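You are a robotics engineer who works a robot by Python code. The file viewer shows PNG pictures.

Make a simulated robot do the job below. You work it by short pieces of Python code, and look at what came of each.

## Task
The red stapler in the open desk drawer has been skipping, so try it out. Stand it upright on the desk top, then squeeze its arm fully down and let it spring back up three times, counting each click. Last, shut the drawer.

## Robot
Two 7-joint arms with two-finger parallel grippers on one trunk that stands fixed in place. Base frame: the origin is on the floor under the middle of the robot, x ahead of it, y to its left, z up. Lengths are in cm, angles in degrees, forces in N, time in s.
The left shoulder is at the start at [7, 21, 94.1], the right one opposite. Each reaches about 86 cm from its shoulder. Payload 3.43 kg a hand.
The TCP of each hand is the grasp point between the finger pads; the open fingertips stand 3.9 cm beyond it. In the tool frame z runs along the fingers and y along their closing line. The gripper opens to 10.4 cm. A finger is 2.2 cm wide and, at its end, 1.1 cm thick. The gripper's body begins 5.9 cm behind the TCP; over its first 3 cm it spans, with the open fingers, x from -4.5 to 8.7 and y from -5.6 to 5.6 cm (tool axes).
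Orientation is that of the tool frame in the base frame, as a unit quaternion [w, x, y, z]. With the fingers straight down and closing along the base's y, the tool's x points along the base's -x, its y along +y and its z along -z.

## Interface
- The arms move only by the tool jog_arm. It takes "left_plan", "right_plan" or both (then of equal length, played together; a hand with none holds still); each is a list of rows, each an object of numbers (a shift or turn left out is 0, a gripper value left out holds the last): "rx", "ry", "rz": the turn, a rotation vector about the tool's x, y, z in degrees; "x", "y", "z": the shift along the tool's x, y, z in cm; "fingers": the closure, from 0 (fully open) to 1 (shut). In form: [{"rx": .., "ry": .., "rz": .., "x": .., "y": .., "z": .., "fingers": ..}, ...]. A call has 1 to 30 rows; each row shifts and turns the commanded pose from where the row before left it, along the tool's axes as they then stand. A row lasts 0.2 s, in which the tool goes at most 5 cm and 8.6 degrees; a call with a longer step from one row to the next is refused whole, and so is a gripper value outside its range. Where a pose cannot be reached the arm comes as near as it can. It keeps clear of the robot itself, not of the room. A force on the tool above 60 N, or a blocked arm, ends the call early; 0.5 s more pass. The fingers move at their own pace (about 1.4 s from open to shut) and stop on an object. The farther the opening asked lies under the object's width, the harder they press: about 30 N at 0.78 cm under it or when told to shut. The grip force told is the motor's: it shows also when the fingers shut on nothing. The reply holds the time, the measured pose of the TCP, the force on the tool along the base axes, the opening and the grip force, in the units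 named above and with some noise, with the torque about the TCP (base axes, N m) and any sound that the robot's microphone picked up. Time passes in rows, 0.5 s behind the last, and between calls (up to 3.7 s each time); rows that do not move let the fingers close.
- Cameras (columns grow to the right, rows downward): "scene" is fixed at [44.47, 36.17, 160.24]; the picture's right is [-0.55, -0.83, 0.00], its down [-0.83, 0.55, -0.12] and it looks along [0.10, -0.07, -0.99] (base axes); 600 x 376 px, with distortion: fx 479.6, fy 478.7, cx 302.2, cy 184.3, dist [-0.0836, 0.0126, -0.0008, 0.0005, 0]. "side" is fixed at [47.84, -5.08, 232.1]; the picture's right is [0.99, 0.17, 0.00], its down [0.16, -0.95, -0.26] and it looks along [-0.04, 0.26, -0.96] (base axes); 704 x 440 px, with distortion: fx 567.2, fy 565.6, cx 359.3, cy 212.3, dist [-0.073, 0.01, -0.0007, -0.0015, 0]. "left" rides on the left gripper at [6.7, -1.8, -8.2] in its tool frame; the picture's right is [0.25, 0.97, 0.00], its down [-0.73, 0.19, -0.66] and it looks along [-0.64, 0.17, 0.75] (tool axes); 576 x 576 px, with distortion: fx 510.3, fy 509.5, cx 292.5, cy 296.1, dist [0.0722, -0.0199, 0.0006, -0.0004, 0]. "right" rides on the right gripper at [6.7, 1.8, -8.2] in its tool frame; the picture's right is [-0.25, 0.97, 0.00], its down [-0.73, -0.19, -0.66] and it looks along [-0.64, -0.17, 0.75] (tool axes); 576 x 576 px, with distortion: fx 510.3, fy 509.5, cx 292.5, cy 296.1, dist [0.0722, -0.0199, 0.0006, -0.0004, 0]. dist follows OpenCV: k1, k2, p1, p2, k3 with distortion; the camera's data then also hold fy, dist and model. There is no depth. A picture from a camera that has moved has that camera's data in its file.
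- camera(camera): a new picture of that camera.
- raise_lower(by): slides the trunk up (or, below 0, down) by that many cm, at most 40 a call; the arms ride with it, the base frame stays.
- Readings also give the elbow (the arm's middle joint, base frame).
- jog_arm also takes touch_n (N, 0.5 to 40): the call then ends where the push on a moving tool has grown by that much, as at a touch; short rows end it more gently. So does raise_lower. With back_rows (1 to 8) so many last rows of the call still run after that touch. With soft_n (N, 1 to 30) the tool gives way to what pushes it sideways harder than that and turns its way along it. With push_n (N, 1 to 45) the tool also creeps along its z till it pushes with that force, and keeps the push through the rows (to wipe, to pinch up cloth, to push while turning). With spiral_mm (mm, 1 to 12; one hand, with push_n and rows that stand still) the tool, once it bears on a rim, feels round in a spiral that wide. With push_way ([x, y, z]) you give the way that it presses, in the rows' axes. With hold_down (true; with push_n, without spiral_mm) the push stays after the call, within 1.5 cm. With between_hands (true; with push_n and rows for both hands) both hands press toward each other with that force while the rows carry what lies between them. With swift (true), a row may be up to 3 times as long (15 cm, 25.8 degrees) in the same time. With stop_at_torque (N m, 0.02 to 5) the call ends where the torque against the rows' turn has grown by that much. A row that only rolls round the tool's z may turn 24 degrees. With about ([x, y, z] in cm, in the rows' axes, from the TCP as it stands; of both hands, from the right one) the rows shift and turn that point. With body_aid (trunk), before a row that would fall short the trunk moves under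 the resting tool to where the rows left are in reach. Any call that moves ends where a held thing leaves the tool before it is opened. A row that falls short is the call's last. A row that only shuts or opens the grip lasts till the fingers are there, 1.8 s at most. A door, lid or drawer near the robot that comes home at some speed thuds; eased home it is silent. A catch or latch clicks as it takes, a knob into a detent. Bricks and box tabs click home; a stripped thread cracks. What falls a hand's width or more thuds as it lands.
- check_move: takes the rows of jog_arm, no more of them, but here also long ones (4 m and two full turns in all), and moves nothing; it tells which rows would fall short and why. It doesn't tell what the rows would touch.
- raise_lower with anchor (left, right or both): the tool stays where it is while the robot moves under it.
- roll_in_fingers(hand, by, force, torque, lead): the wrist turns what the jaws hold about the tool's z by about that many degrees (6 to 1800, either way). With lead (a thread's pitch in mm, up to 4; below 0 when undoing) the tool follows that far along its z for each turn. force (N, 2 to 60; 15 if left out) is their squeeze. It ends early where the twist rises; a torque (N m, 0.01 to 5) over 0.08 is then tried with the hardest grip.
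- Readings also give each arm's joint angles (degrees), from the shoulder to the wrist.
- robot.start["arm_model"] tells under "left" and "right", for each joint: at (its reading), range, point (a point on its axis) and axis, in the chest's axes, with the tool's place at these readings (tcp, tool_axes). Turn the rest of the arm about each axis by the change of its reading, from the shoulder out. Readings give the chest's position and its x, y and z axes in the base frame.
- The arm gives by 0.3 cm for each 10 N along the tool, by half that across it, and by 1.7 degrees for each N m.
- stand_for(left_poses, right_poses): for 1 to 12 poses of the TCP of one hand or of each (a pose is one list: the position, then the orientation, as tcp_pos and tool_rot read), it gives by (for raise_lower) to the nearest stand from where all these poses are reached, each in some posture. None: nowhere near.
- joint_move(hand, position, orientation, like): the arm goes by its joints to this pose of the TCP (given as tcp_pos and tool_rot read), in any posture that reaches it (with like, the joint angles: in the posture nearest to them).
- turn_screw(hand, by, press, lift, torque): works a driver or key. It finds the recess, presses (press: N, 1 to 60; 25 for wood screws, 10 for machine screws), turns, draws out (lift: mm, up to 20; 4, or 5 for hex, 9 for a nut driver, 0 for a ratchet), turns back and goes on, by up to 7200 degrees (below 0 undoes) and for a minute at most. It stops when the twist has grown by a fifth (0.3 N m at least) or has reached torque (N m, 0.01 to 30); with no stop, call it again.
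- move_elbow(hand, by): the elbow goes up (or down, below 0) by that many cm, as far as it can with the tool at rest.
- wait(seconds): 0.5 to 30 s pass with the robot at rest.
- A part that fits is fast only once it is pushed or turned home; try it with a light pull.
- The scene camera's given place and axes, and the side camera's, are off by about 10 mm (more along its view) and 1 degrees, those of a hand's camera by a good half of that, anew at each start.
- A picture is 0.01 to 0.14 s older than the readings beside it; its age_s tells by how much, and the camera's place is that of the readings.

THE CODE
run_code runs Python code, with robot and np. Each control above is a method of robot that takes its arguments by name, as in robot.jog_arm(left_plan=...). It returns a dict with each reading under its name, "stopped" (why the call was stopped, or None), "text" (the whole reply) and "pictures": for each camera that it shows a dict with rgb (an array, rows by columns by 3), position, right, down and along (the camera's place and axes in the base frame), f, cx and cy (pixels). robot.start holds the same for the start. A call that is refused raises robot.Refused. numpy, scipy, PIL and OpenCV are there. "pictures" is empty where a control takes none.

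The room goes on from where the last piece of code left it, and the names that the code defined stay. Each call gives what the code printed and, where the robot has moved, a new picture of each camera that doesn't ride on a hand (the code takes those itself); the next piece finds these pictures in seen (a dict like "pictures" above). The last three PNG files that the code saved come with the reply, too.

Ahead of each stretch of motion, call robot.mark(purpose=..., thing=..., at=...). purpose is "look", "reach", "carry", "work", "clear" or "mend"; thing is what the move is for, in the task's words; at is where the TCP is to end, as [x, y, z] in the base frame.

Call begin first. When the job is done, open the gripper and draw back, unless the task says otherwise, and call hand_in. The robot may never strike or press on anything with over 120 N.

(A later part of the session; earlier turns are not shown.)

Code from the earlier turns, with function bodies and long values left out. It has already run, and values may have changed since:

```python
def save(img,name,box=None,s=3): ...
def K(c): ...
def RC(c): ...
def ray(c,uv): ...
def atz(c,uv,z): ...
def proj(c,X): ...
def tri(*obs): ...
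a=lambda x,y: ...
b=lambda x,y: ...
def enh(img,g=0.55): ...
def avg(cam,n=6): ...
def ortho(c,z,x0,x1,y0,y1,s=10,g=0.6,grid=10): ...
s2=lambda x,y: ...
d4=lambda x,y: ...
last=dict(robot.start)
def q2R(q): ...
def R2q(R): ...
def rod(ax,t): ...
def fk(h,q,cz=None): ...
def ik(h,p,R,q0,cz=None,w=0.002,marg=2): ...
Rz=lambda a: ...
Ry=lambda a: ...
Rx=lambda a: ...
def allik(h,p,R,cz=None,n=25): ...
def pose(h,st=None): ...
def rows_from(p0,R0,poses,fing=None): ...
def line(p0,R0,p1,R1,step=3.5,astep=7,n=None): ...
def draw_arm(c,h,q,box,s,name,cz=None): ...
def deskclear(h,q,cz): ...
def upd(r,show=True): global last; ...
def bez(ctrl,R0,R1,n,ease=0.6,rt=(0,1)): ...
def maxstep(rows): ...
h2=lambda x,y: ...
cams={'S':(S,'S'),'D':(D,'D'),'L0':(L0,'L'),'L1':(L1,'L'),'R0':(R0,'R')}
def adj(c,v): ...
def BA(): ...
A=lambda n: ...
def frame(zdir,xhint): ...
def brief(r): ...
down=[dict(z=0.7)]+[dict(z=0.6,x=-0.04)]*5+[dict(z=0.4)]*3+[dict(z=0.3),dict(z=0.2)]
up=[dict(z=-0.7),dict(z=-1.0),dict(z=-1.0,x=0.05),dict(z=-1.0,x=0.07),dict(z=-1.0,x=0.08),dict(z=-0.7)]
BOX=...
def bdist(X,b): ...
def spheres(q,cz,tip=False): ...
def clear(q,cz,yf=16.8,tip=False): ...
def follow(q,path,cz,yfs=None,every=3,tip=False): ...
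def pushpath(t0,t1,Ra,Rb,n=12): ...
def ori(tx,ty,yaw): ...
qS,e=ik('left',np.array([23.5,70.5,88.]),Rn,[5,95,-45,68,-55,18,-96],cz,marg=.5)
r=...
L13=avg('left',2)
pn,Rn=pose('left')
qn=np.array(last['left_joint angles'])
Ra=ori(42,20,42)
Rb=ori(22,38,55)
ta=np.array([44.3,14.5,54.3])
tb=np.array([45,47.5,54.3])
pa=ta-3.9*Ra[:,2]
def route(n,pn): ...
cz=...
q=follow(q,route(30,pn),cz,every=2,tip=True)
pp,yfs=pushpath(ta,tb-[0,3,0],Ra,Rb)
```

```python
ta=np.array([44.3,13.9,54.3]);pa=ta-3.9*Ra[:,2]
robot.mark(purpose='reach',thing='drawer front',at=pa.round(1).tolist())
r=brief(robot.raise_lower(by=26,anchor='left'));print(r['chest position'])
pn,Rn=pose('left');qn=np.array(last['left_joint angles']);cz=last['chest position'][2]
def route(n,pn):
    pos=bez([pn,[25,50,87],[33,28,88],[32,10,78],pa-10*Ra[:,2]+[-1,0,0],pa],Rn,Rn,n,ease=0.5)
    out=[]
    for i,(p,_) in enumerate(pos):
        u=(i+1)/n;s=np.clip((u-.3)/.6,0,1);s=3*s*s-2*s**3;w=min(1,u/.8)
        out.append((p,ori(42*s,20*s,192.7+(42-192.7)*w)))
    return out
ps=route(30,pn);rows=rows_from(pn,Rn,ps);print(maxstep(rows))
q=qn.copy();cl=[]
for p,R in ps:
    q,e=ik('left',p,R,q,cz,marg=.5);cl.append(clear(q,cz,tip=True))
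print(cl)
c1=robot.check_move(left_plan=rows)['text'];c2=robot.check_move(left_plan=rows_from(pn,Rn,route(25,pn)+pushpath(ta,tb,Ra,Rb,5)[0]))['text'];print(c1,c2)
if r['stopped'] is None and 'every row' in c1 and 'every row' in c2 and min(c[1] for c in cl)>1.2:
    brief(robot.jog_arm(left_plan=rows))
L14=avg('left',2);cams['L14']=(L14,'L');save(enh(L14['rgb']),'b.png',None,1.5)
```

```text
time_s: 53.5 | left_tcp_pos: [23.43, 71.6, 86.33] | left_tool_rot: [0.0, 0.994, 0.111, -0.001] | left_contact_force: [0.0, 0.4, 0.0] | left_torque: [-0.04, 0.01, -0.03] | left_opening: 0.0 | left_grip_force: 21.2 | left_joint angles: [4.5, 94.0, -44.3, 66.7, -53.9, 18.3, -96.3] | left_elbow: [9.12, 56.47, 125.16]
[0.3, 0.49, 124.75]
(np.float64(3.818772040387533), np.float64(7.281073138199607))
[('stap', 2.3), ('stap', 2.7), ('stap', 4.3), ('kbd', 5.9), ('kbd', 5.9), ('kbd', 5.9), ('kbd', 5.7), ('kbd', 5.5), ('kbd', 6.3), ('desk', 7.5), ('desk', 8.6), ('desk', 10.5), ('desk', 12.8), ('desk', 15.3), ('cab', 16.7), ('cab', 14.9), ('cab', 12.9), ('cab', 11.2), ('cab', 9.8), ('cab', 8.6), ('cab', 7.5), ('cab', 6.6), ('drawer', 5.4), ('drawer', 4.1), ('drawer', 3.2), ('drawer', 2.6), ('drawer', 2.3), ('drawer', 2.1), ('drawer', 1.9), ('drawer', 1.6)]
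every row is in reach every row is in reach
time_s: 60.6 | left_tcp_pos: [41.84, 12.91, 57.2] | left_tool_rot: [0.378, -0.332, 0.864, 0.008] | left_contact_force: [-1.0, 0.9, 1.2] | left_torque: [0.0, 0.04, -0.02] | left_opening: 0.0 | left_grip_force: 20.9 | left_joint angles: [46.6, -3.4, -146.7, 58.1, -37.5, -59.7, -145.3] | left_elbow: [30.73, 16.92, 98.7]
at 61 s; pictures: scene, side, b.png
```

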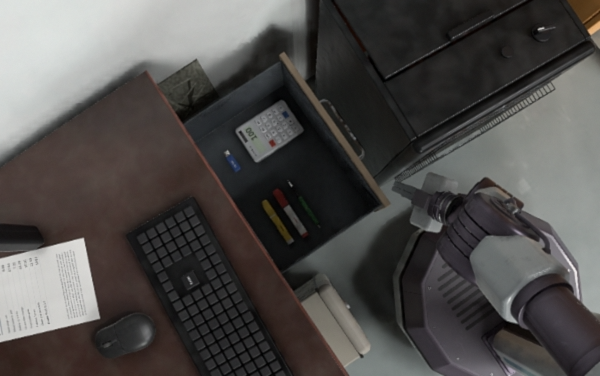

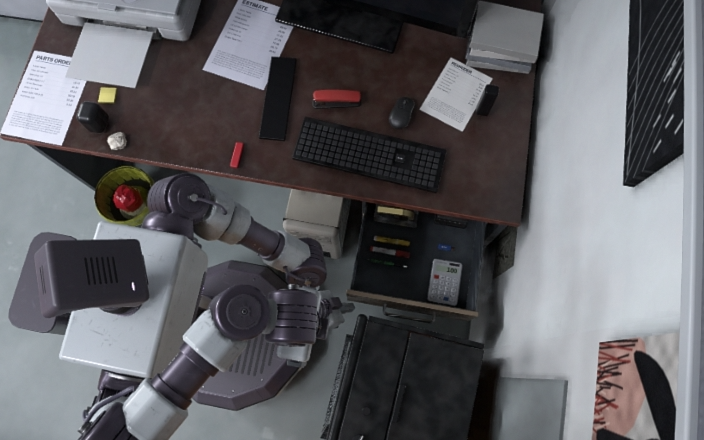

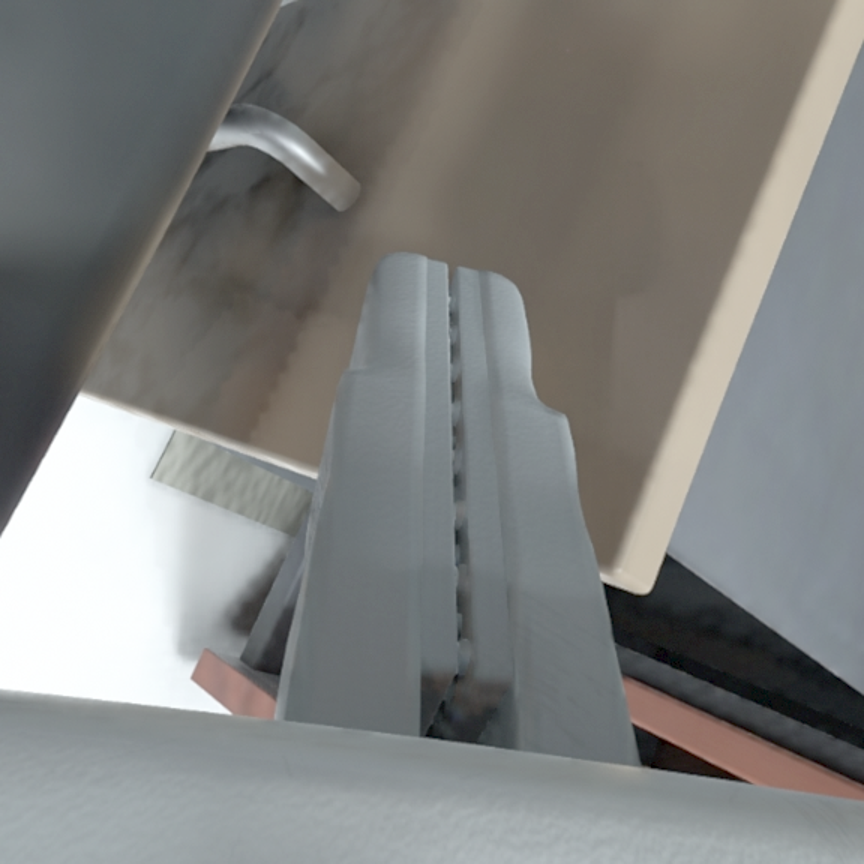

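```python
pn,Rn=pose('left');qn=np.array(last['left_joint angles'])
t0=pn+3.9*Rn[:,2];t1=np.array([44.6,39,54.3])
Rb=ori(24,40,55)
pp,yfs=pushpath(t0,t1,Rn,Rb,25)
rows=rows_from(pn,Rn,pp);print(maxstep(rows))
ext=[(pp[-1][0]+[0,d,0],Rb) for d in (3,6,9)]
follow(qn,pp+ext,cz,np.r_[yfs,43,46,49],every=3)
c=robot.check_move(left_plan=rows_from(pn,Rn,pp+ext))['text'];print(c)
if 'every row' in c:
    robot.mark(purpose='work',thing='drawer (push it shut)',at=(pp[-1][0]+[0,6,0]).round(1).tolist())
    brief(robot.jog_arm(left_plan=rows,touch_n=22))
L15=avg('left',2);cams['L15']=(L15,'L');save(enh(L15['rgb']),'b.png',None,2)
```

```text
(np.float64(0.960530706153001), np.float64(1.0988094719514183))
   [42. 16. 57.] [  47.   -1. -146.   58.  -39.  -58. -145.] 0.0 [31. 19. 99.] ('drawer', 1.3)
   [42. 19. 57.] [  48.    1. -145.   59.  -40.  -56. -145.] 0.0 [32. 20. 99.] ('drawer', 1.5)
   [42. 21. 57.] [  48.    4. -144.   59.  -42.  -54. -145.] 0.0 [32. 21. 99.] ('drawer', 1.7)
   [42. 24. 57.] [  49.    6. -143.   58.  -42.  -52. -145.] 0.0 [ 32.  23. 100.] ('drawer', 1.9)
   [43. 27. 57.] [  49.    7. -143.   56.  -43.  -49. -146.] 0.0 [ 32.  24. 100.] ('drawer', 2.1)
   [43. 30. 57.] [  49.    9. -143.   54.  -43.  -46. -147.] 0.0 [ 32.  25. 100.] ('drawer', 2.4)
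   [43. 33. 57.] [  49.   11. -143.   51.  -44.  -42. -149.] 0.0 [ 32.  26. 100.] ('drawer', 2.6)
   [43. 36. 57.] [  48.   12. -143.   47.  -44.  -38. -151.] 0.0 [ 32.  26. 100.] ('drawer', 2.9)
   [43. 43. 57.] [  48.   17. -146.   44.  -36.  -34. -155.] 0.0 [ 31.  30. 100.] ('ped', 1.5)
   [43. 46. 57.] [  47.   20. -146.   42.  -32.  -33. -158.] 0.0 [ 30.  31. 100.] ('ped', -1.5)
every row is in reach
time_s: 70.7 | left_tcp_pos: [43.22, 36.6, 57.0] | left_tool_rot: [0.304, -0.429, 0.824, 0.21] | left_contact_force: [-0.9, -2.0, 0.6] | left_torque: [0.0, -0.02, 0.01] | left_opening: 0.0 | left_grip_force: 21.1 | left_joint angles: [47.9, 13.0, -140.1, 46.5, -43.5, -39.3, -153.3] | left_elbow: [31.25, 27.09, 99.8]
at 71 s; pictures: scene, side, b.png
```

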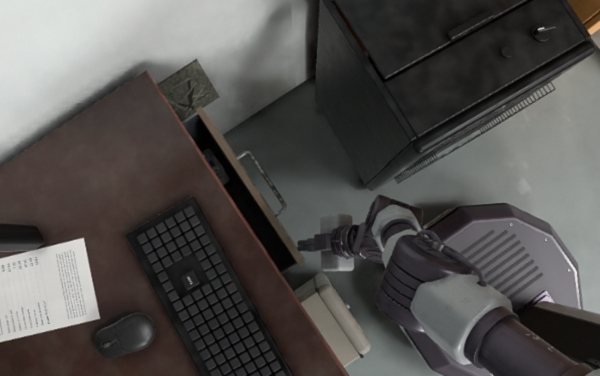

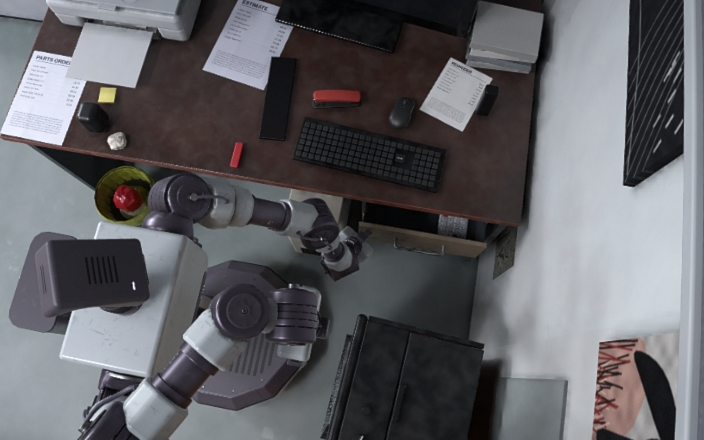

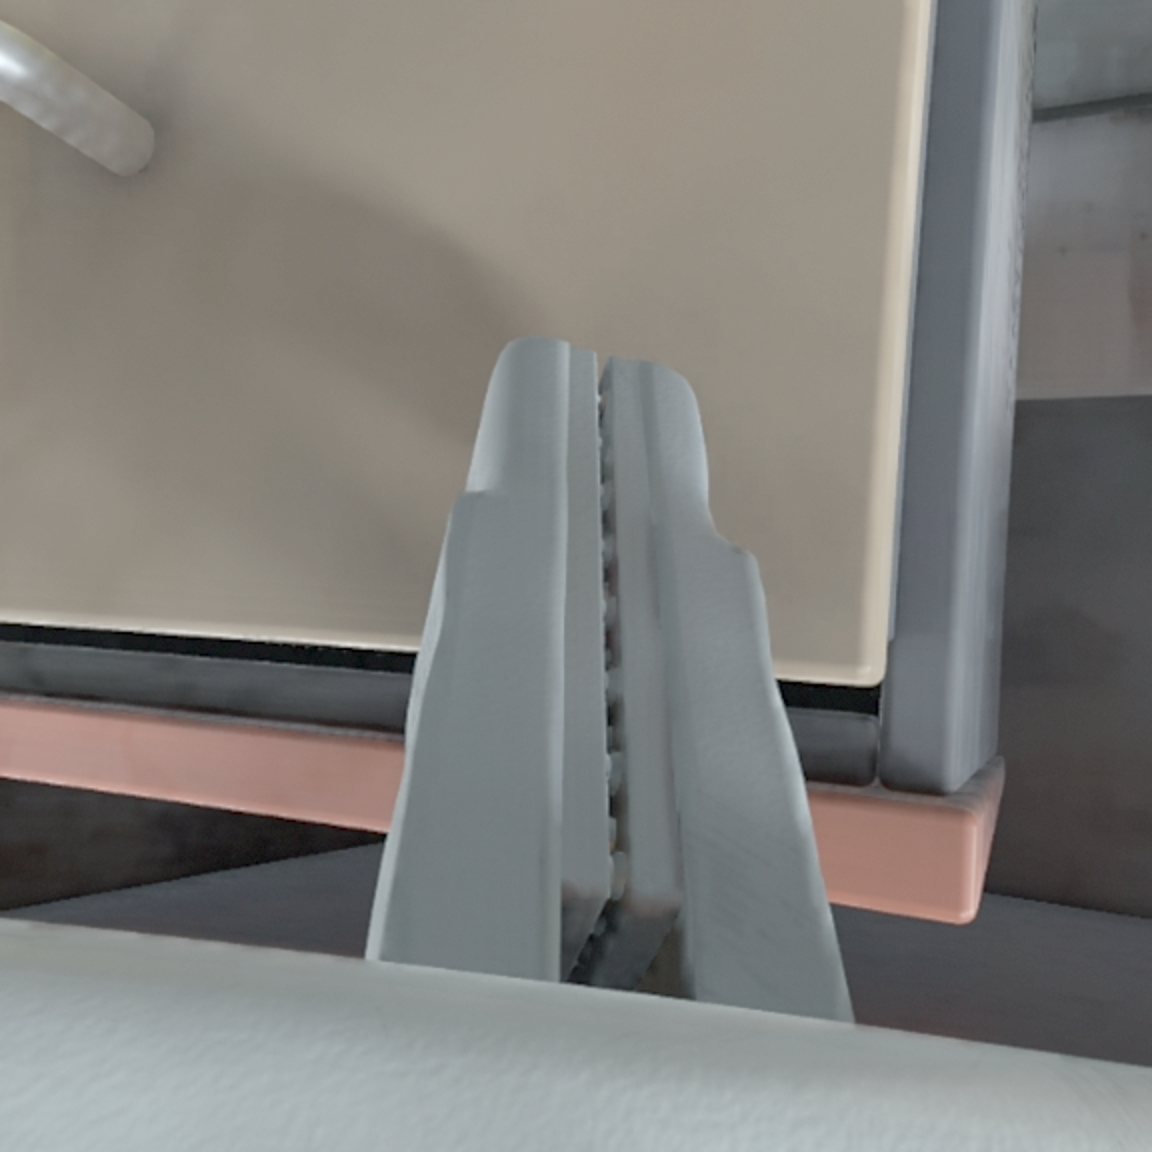

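```python
def atax(c,uv,k,v):
    o,d=ray(c,uv);return o+d*(v-o[k])/d[k]
c=A('L15');print(c['position'])
print('front corner',atax(c,h2(872,685),2,57.8))
for y in [46,48,50,52]:
    print(y,'wall inner',atax(c,h2(879,750),1,y),'wall outer',atax(c,h2(947,790),1,y),'rail bottom',atax(c,h2(850,714),1,y),'top',atax(c,h2(968,922),1,y-1),atax(c,h2(2,777),1,y-1))
h15=lambda x,y:(x/1.5-.5,y/1.5-.5)
for y in [46,48,50,52]: print(y,atax(A('L14'),h15(191,677),1,y-1),atax(A('L14'),h15(205,648),1,y-1),atax(A('L14'),h15(750,782),1,y-1))
BOX['ped']=([38,52,0],[86,100,63])
pn,Rn=pose('left');qn=np.array(last['left_joint angles'])
for Rc in [Rb,ori(22,46,60),ori(20,50,65)]:
    t0=pn+3.9*Rn[:,2];pp,yfs=pushpath(t0,t0+[0,12,0],Rn,Rc,6);follow(qn,pp,cz,yfs,every=1)
    print([deskclear('left',ik('left',p,R,qn,cz,marg=.5)[0],cz) for p,R in pp[-3:]])
    print(robot.check_move(left_plan=rows_from(pn,Rn,pp))['text'])
```

```text
[38.96 26.99 58.45]
front corner [41.12 44.95 57.8 ]
46 wall inner [41.07 46.   58.9 ] wall outer [39.92 46.   59.46] rail bottom [41.6  46.   58.31] top [39.48 45.   61.41] [61.02 45.   61.47]
48 wall inner [41.29 48.   58.95] wall outer [40.02 48.   59.56] rail bottom [41.88 48.   58.3 ] top [39.54 47.   61.74] [63.47 47.   61.81]
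50 wall inner [41.51 50.   58.99] wall outer [40.12 50.   59.67] rail bottom [42.15 50.   58.28] top [39.6  49.   62.07] [65.92 49.   62.14]
52 wall inner [41.73 52.   59.04] wall outer [40.22 52.   59.77] rail bottom [42.43 52.   58.27] top [39.66 51.   62.4 ] [68.37 51.   62.48]
46 [89.62 45.   74.27] [89.6  45.   71.78] [46.65 45.   61.79]
48 [92.45 47.   75.04] [92.43 47.   72.42] [47.29 47.   61.93]
50 [95.28 49.   75.8 ] [95.26 49.   73.06] [47.93 49.   62.06]
52 [98.11 51.   76.57] [98.09 51.   73.7 ] [48.57 51.   62.19]
   [43. 39. 57.] [  48.   15. -142.   45.  -41.  -38. -155.] 0.0 [ 31.  28. 100.] ('drawer', 2.9)
   [43. 41. 57.] [  48.   16. -143.   45.  -38.  -37. -156.] 0.0 [ 31.  29. 100.] ('drawer', 2.9)
   [43. 43. 57.] [  48.   18. -144.   44.  -35.  -35. -157.] 0.0 [ 31.  30. 100.] ('drawer', 2.9)
   [43. 45. 57.] [  47.   19. -146.   43.  -33.  -34. -158.] 0.0 [ 31.  31. 100.] ('desk', 2.4)
   [43. 47. 57.] [  47.   21. -146.   41.  -30.  -32. -160.] 0.0 [ 30.  32. 100.] ('desk', 1.7)
   [43. 49. 57.] [  46.   22. -146.   39.  -28.  -30. -162.] 0.0 [ 29.  33. 100.] ('desk', 0.4)
[array([21.6,  5.9,  2.1,  8.5]), array([21.3,  4.3,  0.1,  6.7]), array([21. ,  2.8,  0. ,  5. ])]
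every row is in reach
   [43. 39. 57.] [  47.   14. -141.   43.  -42.  -37. -155.] 0.0 [31. 27. 99.] ('drawer', 3.0)
   [43. 40. 57.] [  46.   15. -141.   41.  -41.  -36. -156.] 0.0 [31. 28. 99.] ('drawer', 3.0)
   [43. 42. 57.] [  45.   15. -141.   38.  -39.  -34. -157.] 0.0 [30. 28. 99.] ('drawer', 3.1)
   [43. 44. 57.] [  44.   16. -142.   34.  -38.  -32. -158.] 0.0 [30. 29. 98.] ('drawer', 3.2)
   [43. 46. 57.] [  42.   16. -141.   29.  -36.  -29. -160.] 0.0 [29. 29. 97.] ('desk', 2.7)
   [43. 48. 57.] [  39.   16. -140.   21.  -34.  -26. -163.] 0.0 [27. 28. 96.] ('desk', 2.0)
[array([20.8,  7.1,  3.5,  9.8]), array([20.2,  5.6,  1.9,  8.3]), array([19.4,  4.2,  0.3,  6.8])]
every row is in reach
   [43. 39. 57.] [  46.   13. -140.   42.  -43.  -37. -155.] 0.0 [31. 27. 99.] ('drawer', 3.0)
   [43. 40. 57.] [  45.   13. -140.   37.  -42.  -35. -156.] 0.0 [30. 27. 98.] ('drawer', 3.2)
   [43. 42. 57.] [  43.   13. -139.   32.  -41.  -33. -157.] 0.0 [29. 27. 98.] ('drawer', 3.3)
   [43. 44. 57.] [  40.   12. -138.   24.  -40.  -30. -160.] 0.0 [28. 26. 97.] ('drawer', 3.5)
   [44. 46. 57.] [  36.   11. -129.   11.  -35.  -29. -171.] 0.08 [26. 25. 95.] ('desk', 3.5)
   [44. 48. 57.] [  36.   12. -129.   10.  -35.  -29. -171.] 0.83 [26. 26. 95.] ('desk', 2.3)
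[array([20.4,  7.8,  4.5, 10.7]), array([19.9,  6.3,  3.3,  9.2]), array([19.5,  4.9,  1.8,  7.8])]
left hand would fall short: row 6 (row 6: joint 7 at its end (1 is at the shoulder); short by 2.0 cm and 2.0 degrees; another posture of the arm reaches the last pose; with body_aid the robot looks for a place from which the rows are in reach)
at 71 s; pictures: scene, side
```

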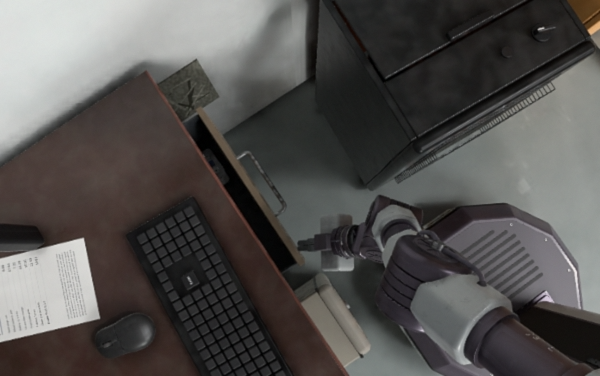

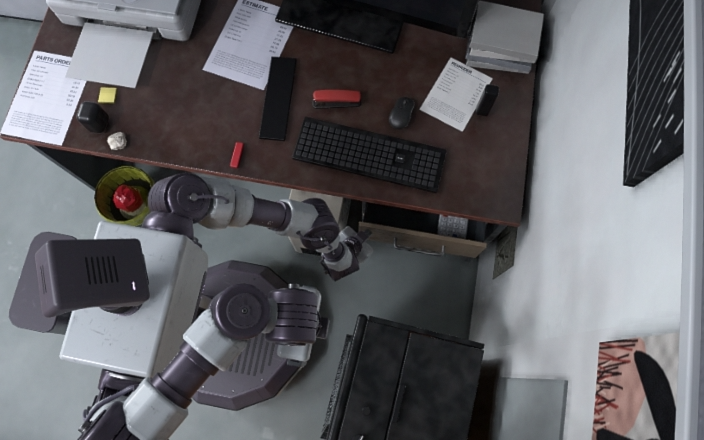

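```python
Rc=ori(23,45,59)
t0=pn+3.9*Rn[:,2]
pp=pushpath(t0,t0+[0,4.2,0],Rn,Rc,9)[0]+pushpath(t0+[0,4.2,0],t0+[0,10.2,0],Rc,Rc,21)[0]
rows=rows_from(pn,Rn,pp);c=robot.check_move(left_plan=rows)['text'];print(c)
if 'every row' in c:
    robot.mark(purpose='work',thing='drawer (push it shut)',at=[43.3,43,56.9])
    brief(robot.jog_arm(left_plan=rows,touch_n=12))
L16=avg('left',2);cams['L16']=(L16,'L');save(enh(L16['rgb']),'b.png',None,2)
```

```text
every row is in reach
time_s: 76.6 | left_tcp_pos: [43.36, 44.47, 56.82] | left_tool_rot: [0.316, -0.45, 0.799, 0.242] | left_contact_force: [0.4, -4.2, 0.1] | left_torque: [-0.03, 0.02, -0.03] | left_opening: 0.0 | left_grip_force: 20.2 | left_joint angles: [44.1, 15.7, -141.5, 34.5, -38.7, -33.0, -157.1] | left_elbow: [29.4, 28.69, 98.23] | heard: thud | stopped in row 27 (left hand): the force on the tool changed by as much as was asked; the commanded pose now lies on the row's line, as far along as the tool got
at 77 s; pictures: scene, side, b.png
```

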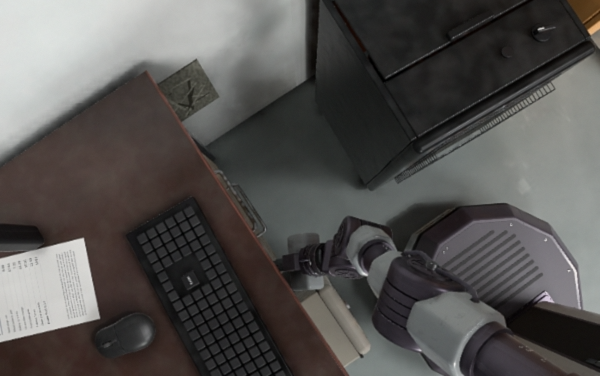

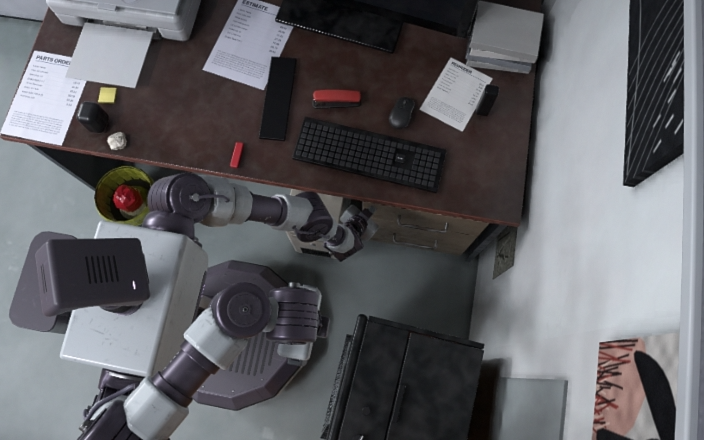

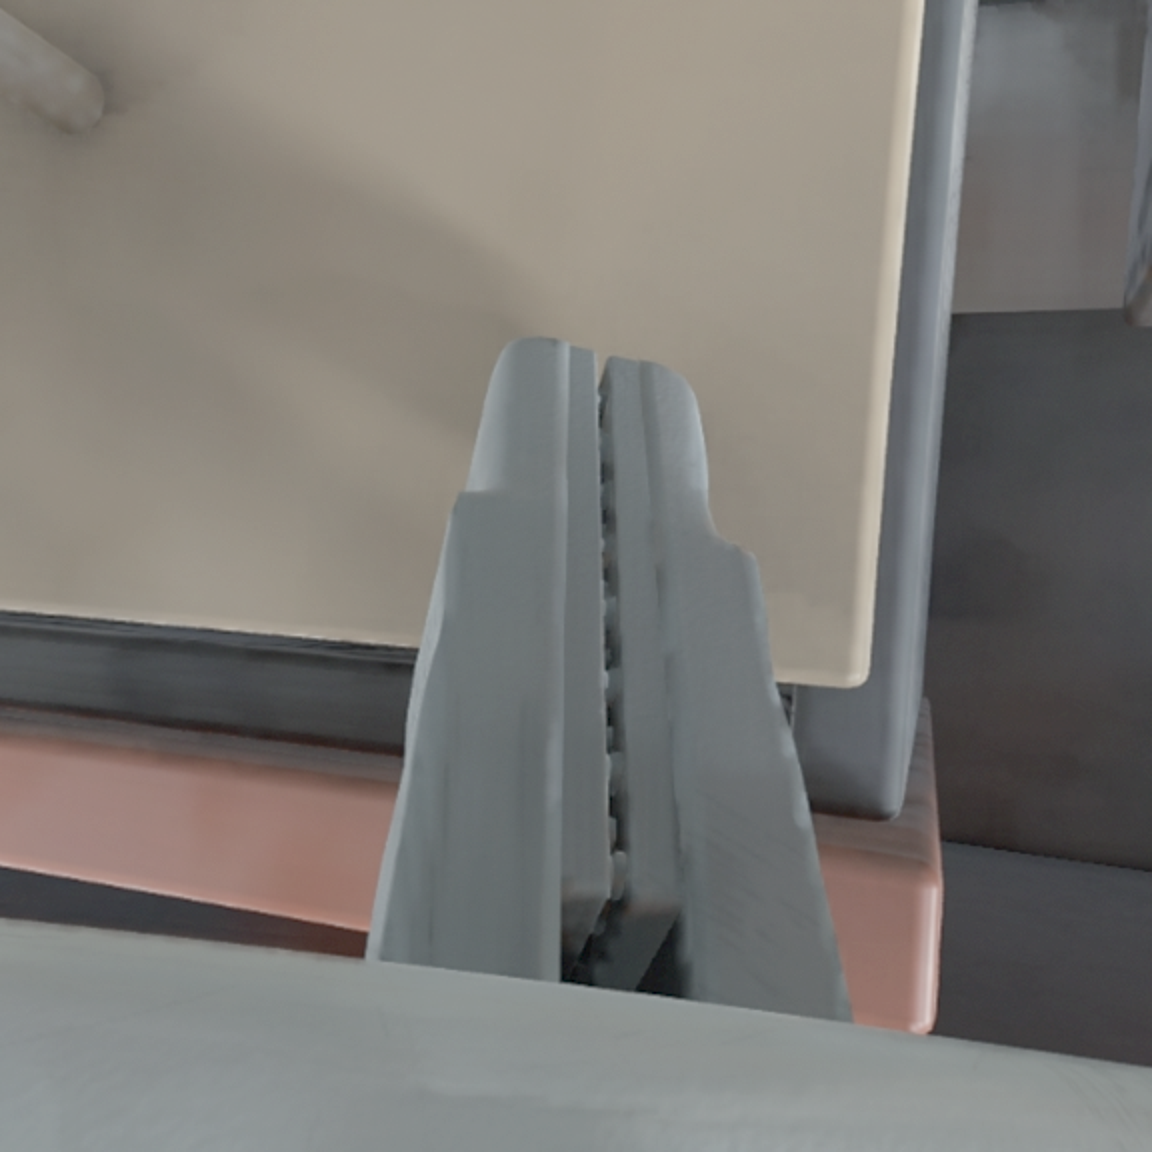

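```python
pn,Rn=pose('left');qn=np.array(last['left_joint angles'])
print('tip max y',max((pn+Rn@np.array([sx*1.1,sy*0.9,3.9]))[1] for sx in(-1,1) for sy in(-1,1)))
print('wall top outer corner',tri((A('L15'),h2(947,793)),(A('L16'),h2(892,819))))
print('slab corner low',tri((A('L15'),h2(974,815)),(A('L16'),h2(930,875))))
print('slab corner top',tri((A('L15'),h2(965,920)),(A('L16'),h2(921,1030))))
print('front corner',atax(A('L16'),h2(860,685),1,48.2))
D16=avg('side',6);save(enh(D16['rgb'],.5),'a.png',(350,190,510,275),8)
S16=avg('scene',6);save(enh(S16['rgb'],.5),'b.png',(180,120,330,290),6)
```

```text
tip max y 48.14209104982283
wall top outer corner (array([40.04, 47.82, 59.62]), [array([-0.9,  0.2]), array([ 1.3, -0.2])])
slab corner low (array([39.55, 45.97, 59.84]), [array([-2.4,  0.5]), array([ 3.9, -0.7])])
slab corner top (array([39.6 , 46.66, 61.67]), [array([-0.6,  0.1]), array([ 1. , -0.1])])
front corner [40.57 48.2  58.04]
at 77 s; pictures: a.png, b.png
```

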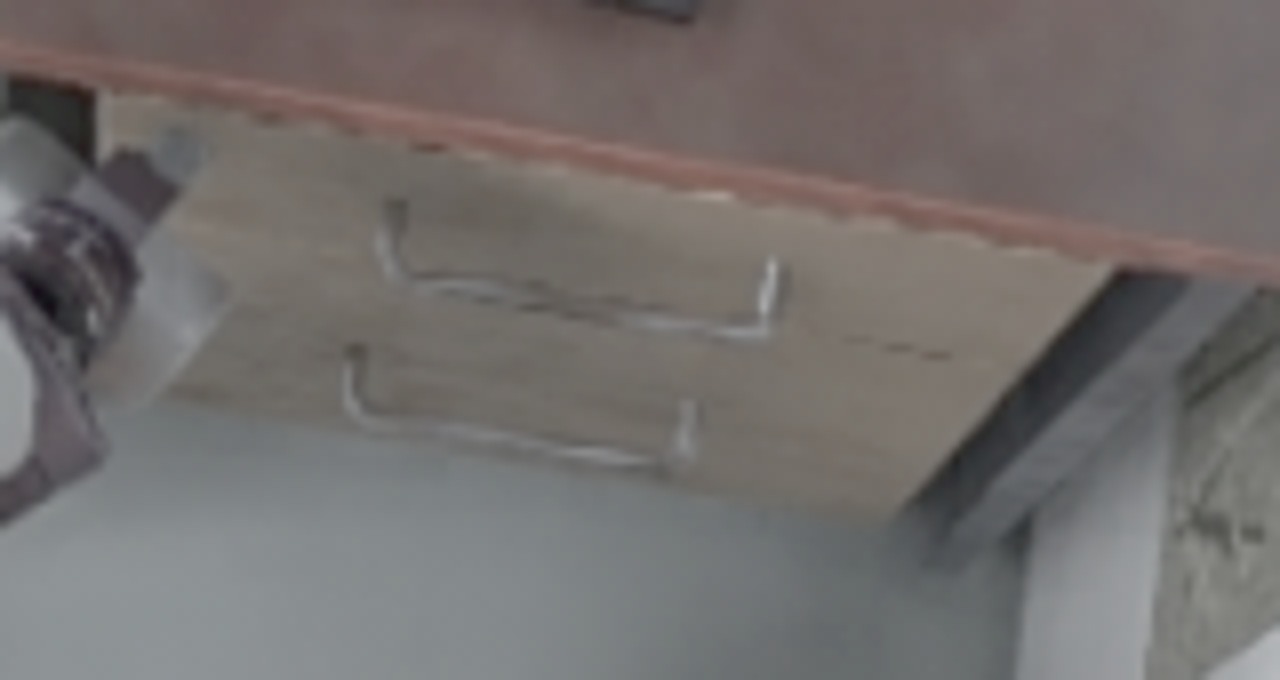

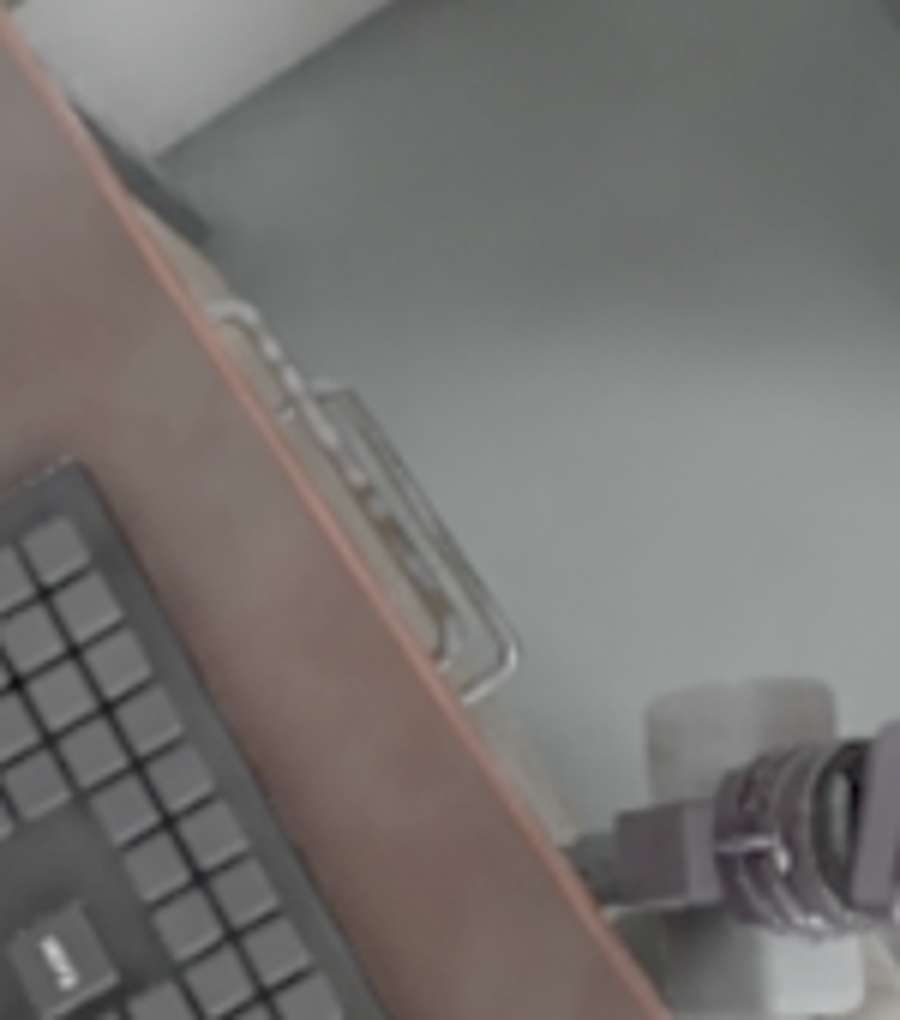

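```python
pe=np.array([40,27,66.])
ps=bez([pn,pn+[0,-10,1],pe],Rn,Rn,11)
rows=rows_from(pn,Rn,ps,fing=[None,None]+[0]*9)
follow(qn,ps,cz,[48.2]*11,every=2)
c=robot.check_move(left_plan=rows)['text'];print(c)
if 'every row' in c:
    robot.mark(purpose='clear',thing='drawer',at=pe.tolist())
    brief(robot.jog_arm(left_plan=rows))
L17=avg('left',2);save(enh(L17['rgb']),'a.png',None,1.5)
D17=avg('side',5);save(enh(D17['rgb'],.5),'b.png',(280,70,540,280),4.5)
```

```text
[43. 42. 57.] [  45.   14. -140.   36.  -42.  -35. -156.] 0.0 [30. 28. 98.] ('desk', 5.1)
   [43. 38. 58.] [  47.   13. -138.   43.  -49.  -39. -151.] 0.0 [31. 27. 99.] ('desk', 7.0)
   [42. 34. 60.] [  50.   11. -134.   51.  -58.  -44. -144.] 0.0 [ 33.  26. 100.] ('cab', 5.2)
   [41. 30. 63.] [  52.   10. -130.   59.  -70.  -48. -134.] 0.0 [ 34.  25. 101.] ('cab', 4.6)
   [40. 28. 65.] [  53.    9. -127.   65.  -81.  -50. -125.] 0.0 [ 34.  24. 102.] ('cab', 5.8)
   [40. 27. 66.] [  54.    7. -129.   67.  -83.  -48. -120.] 0.0 [ 35.  23. 102.] ('cab', 5.8)
every row is in reach
time_s: 79.3 | left_tcp_pos: [40.18, 26.97, 65.92] | left_tool_rot: [0.32, -0.45, 0.797, 0.245] | left_contact_force: [-0.6, -0.1, 0.0] | left_torque: [0.02, -0.01, 0.0] | left_opening: 10.41 | left_grip_force: 0.1 | left_joint angles: [54.7, 5.7, -132.1, 67.1, -83.0, -45.6, -118.1] | left_elbow: [34.85, 22.09, 102.3]
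at 79 s; pictures: scene, side, a.png, b.png
```

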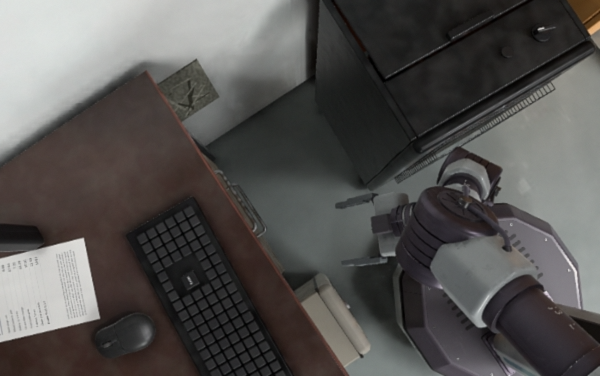

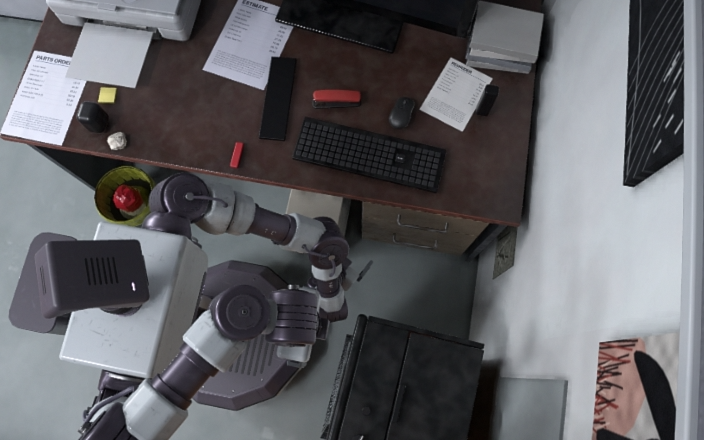

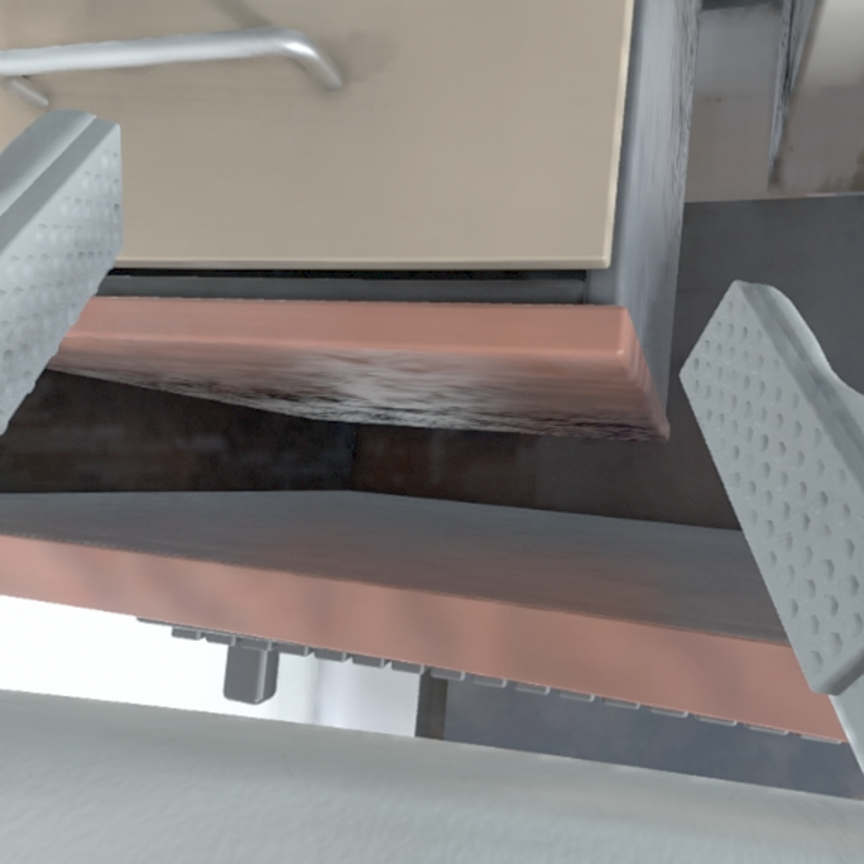

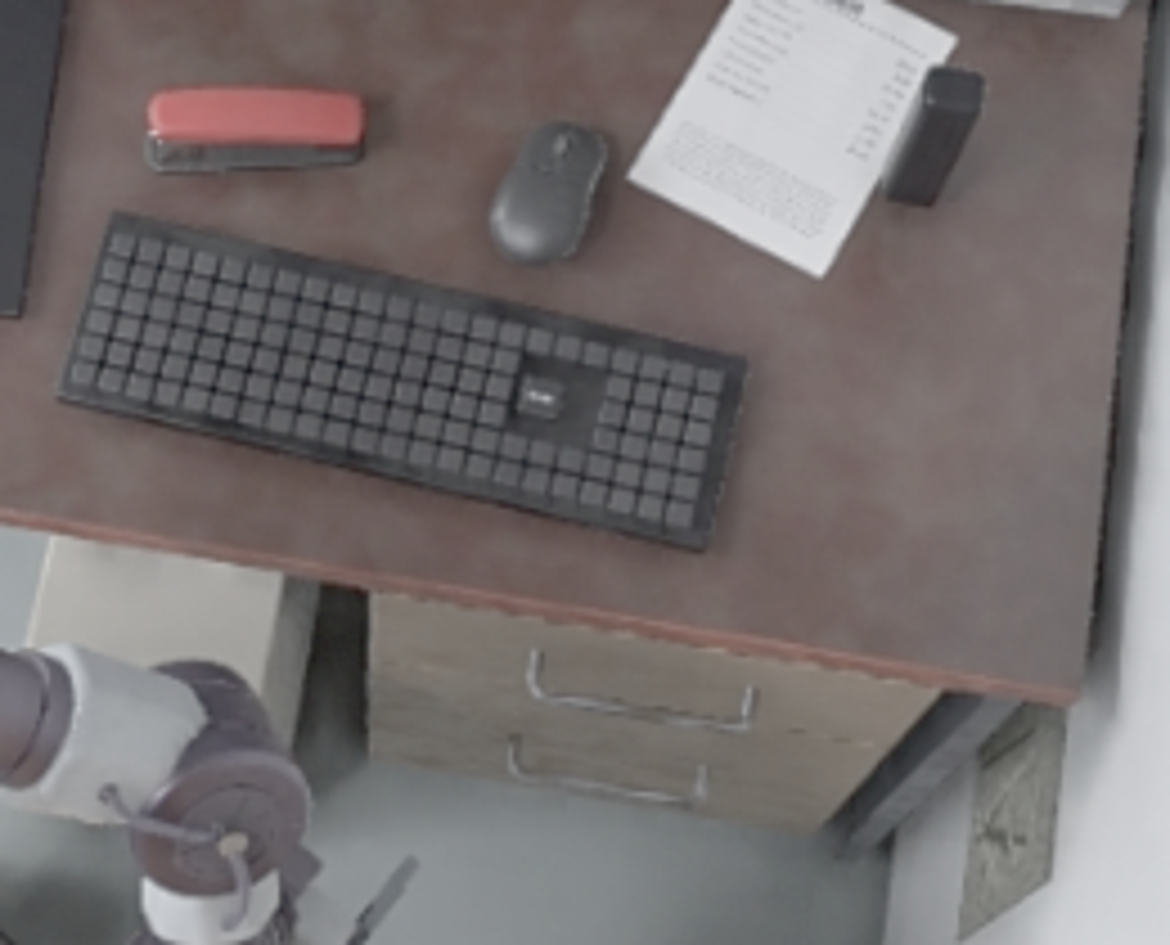

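Request:
hand_in()

```text
Handed in.
```

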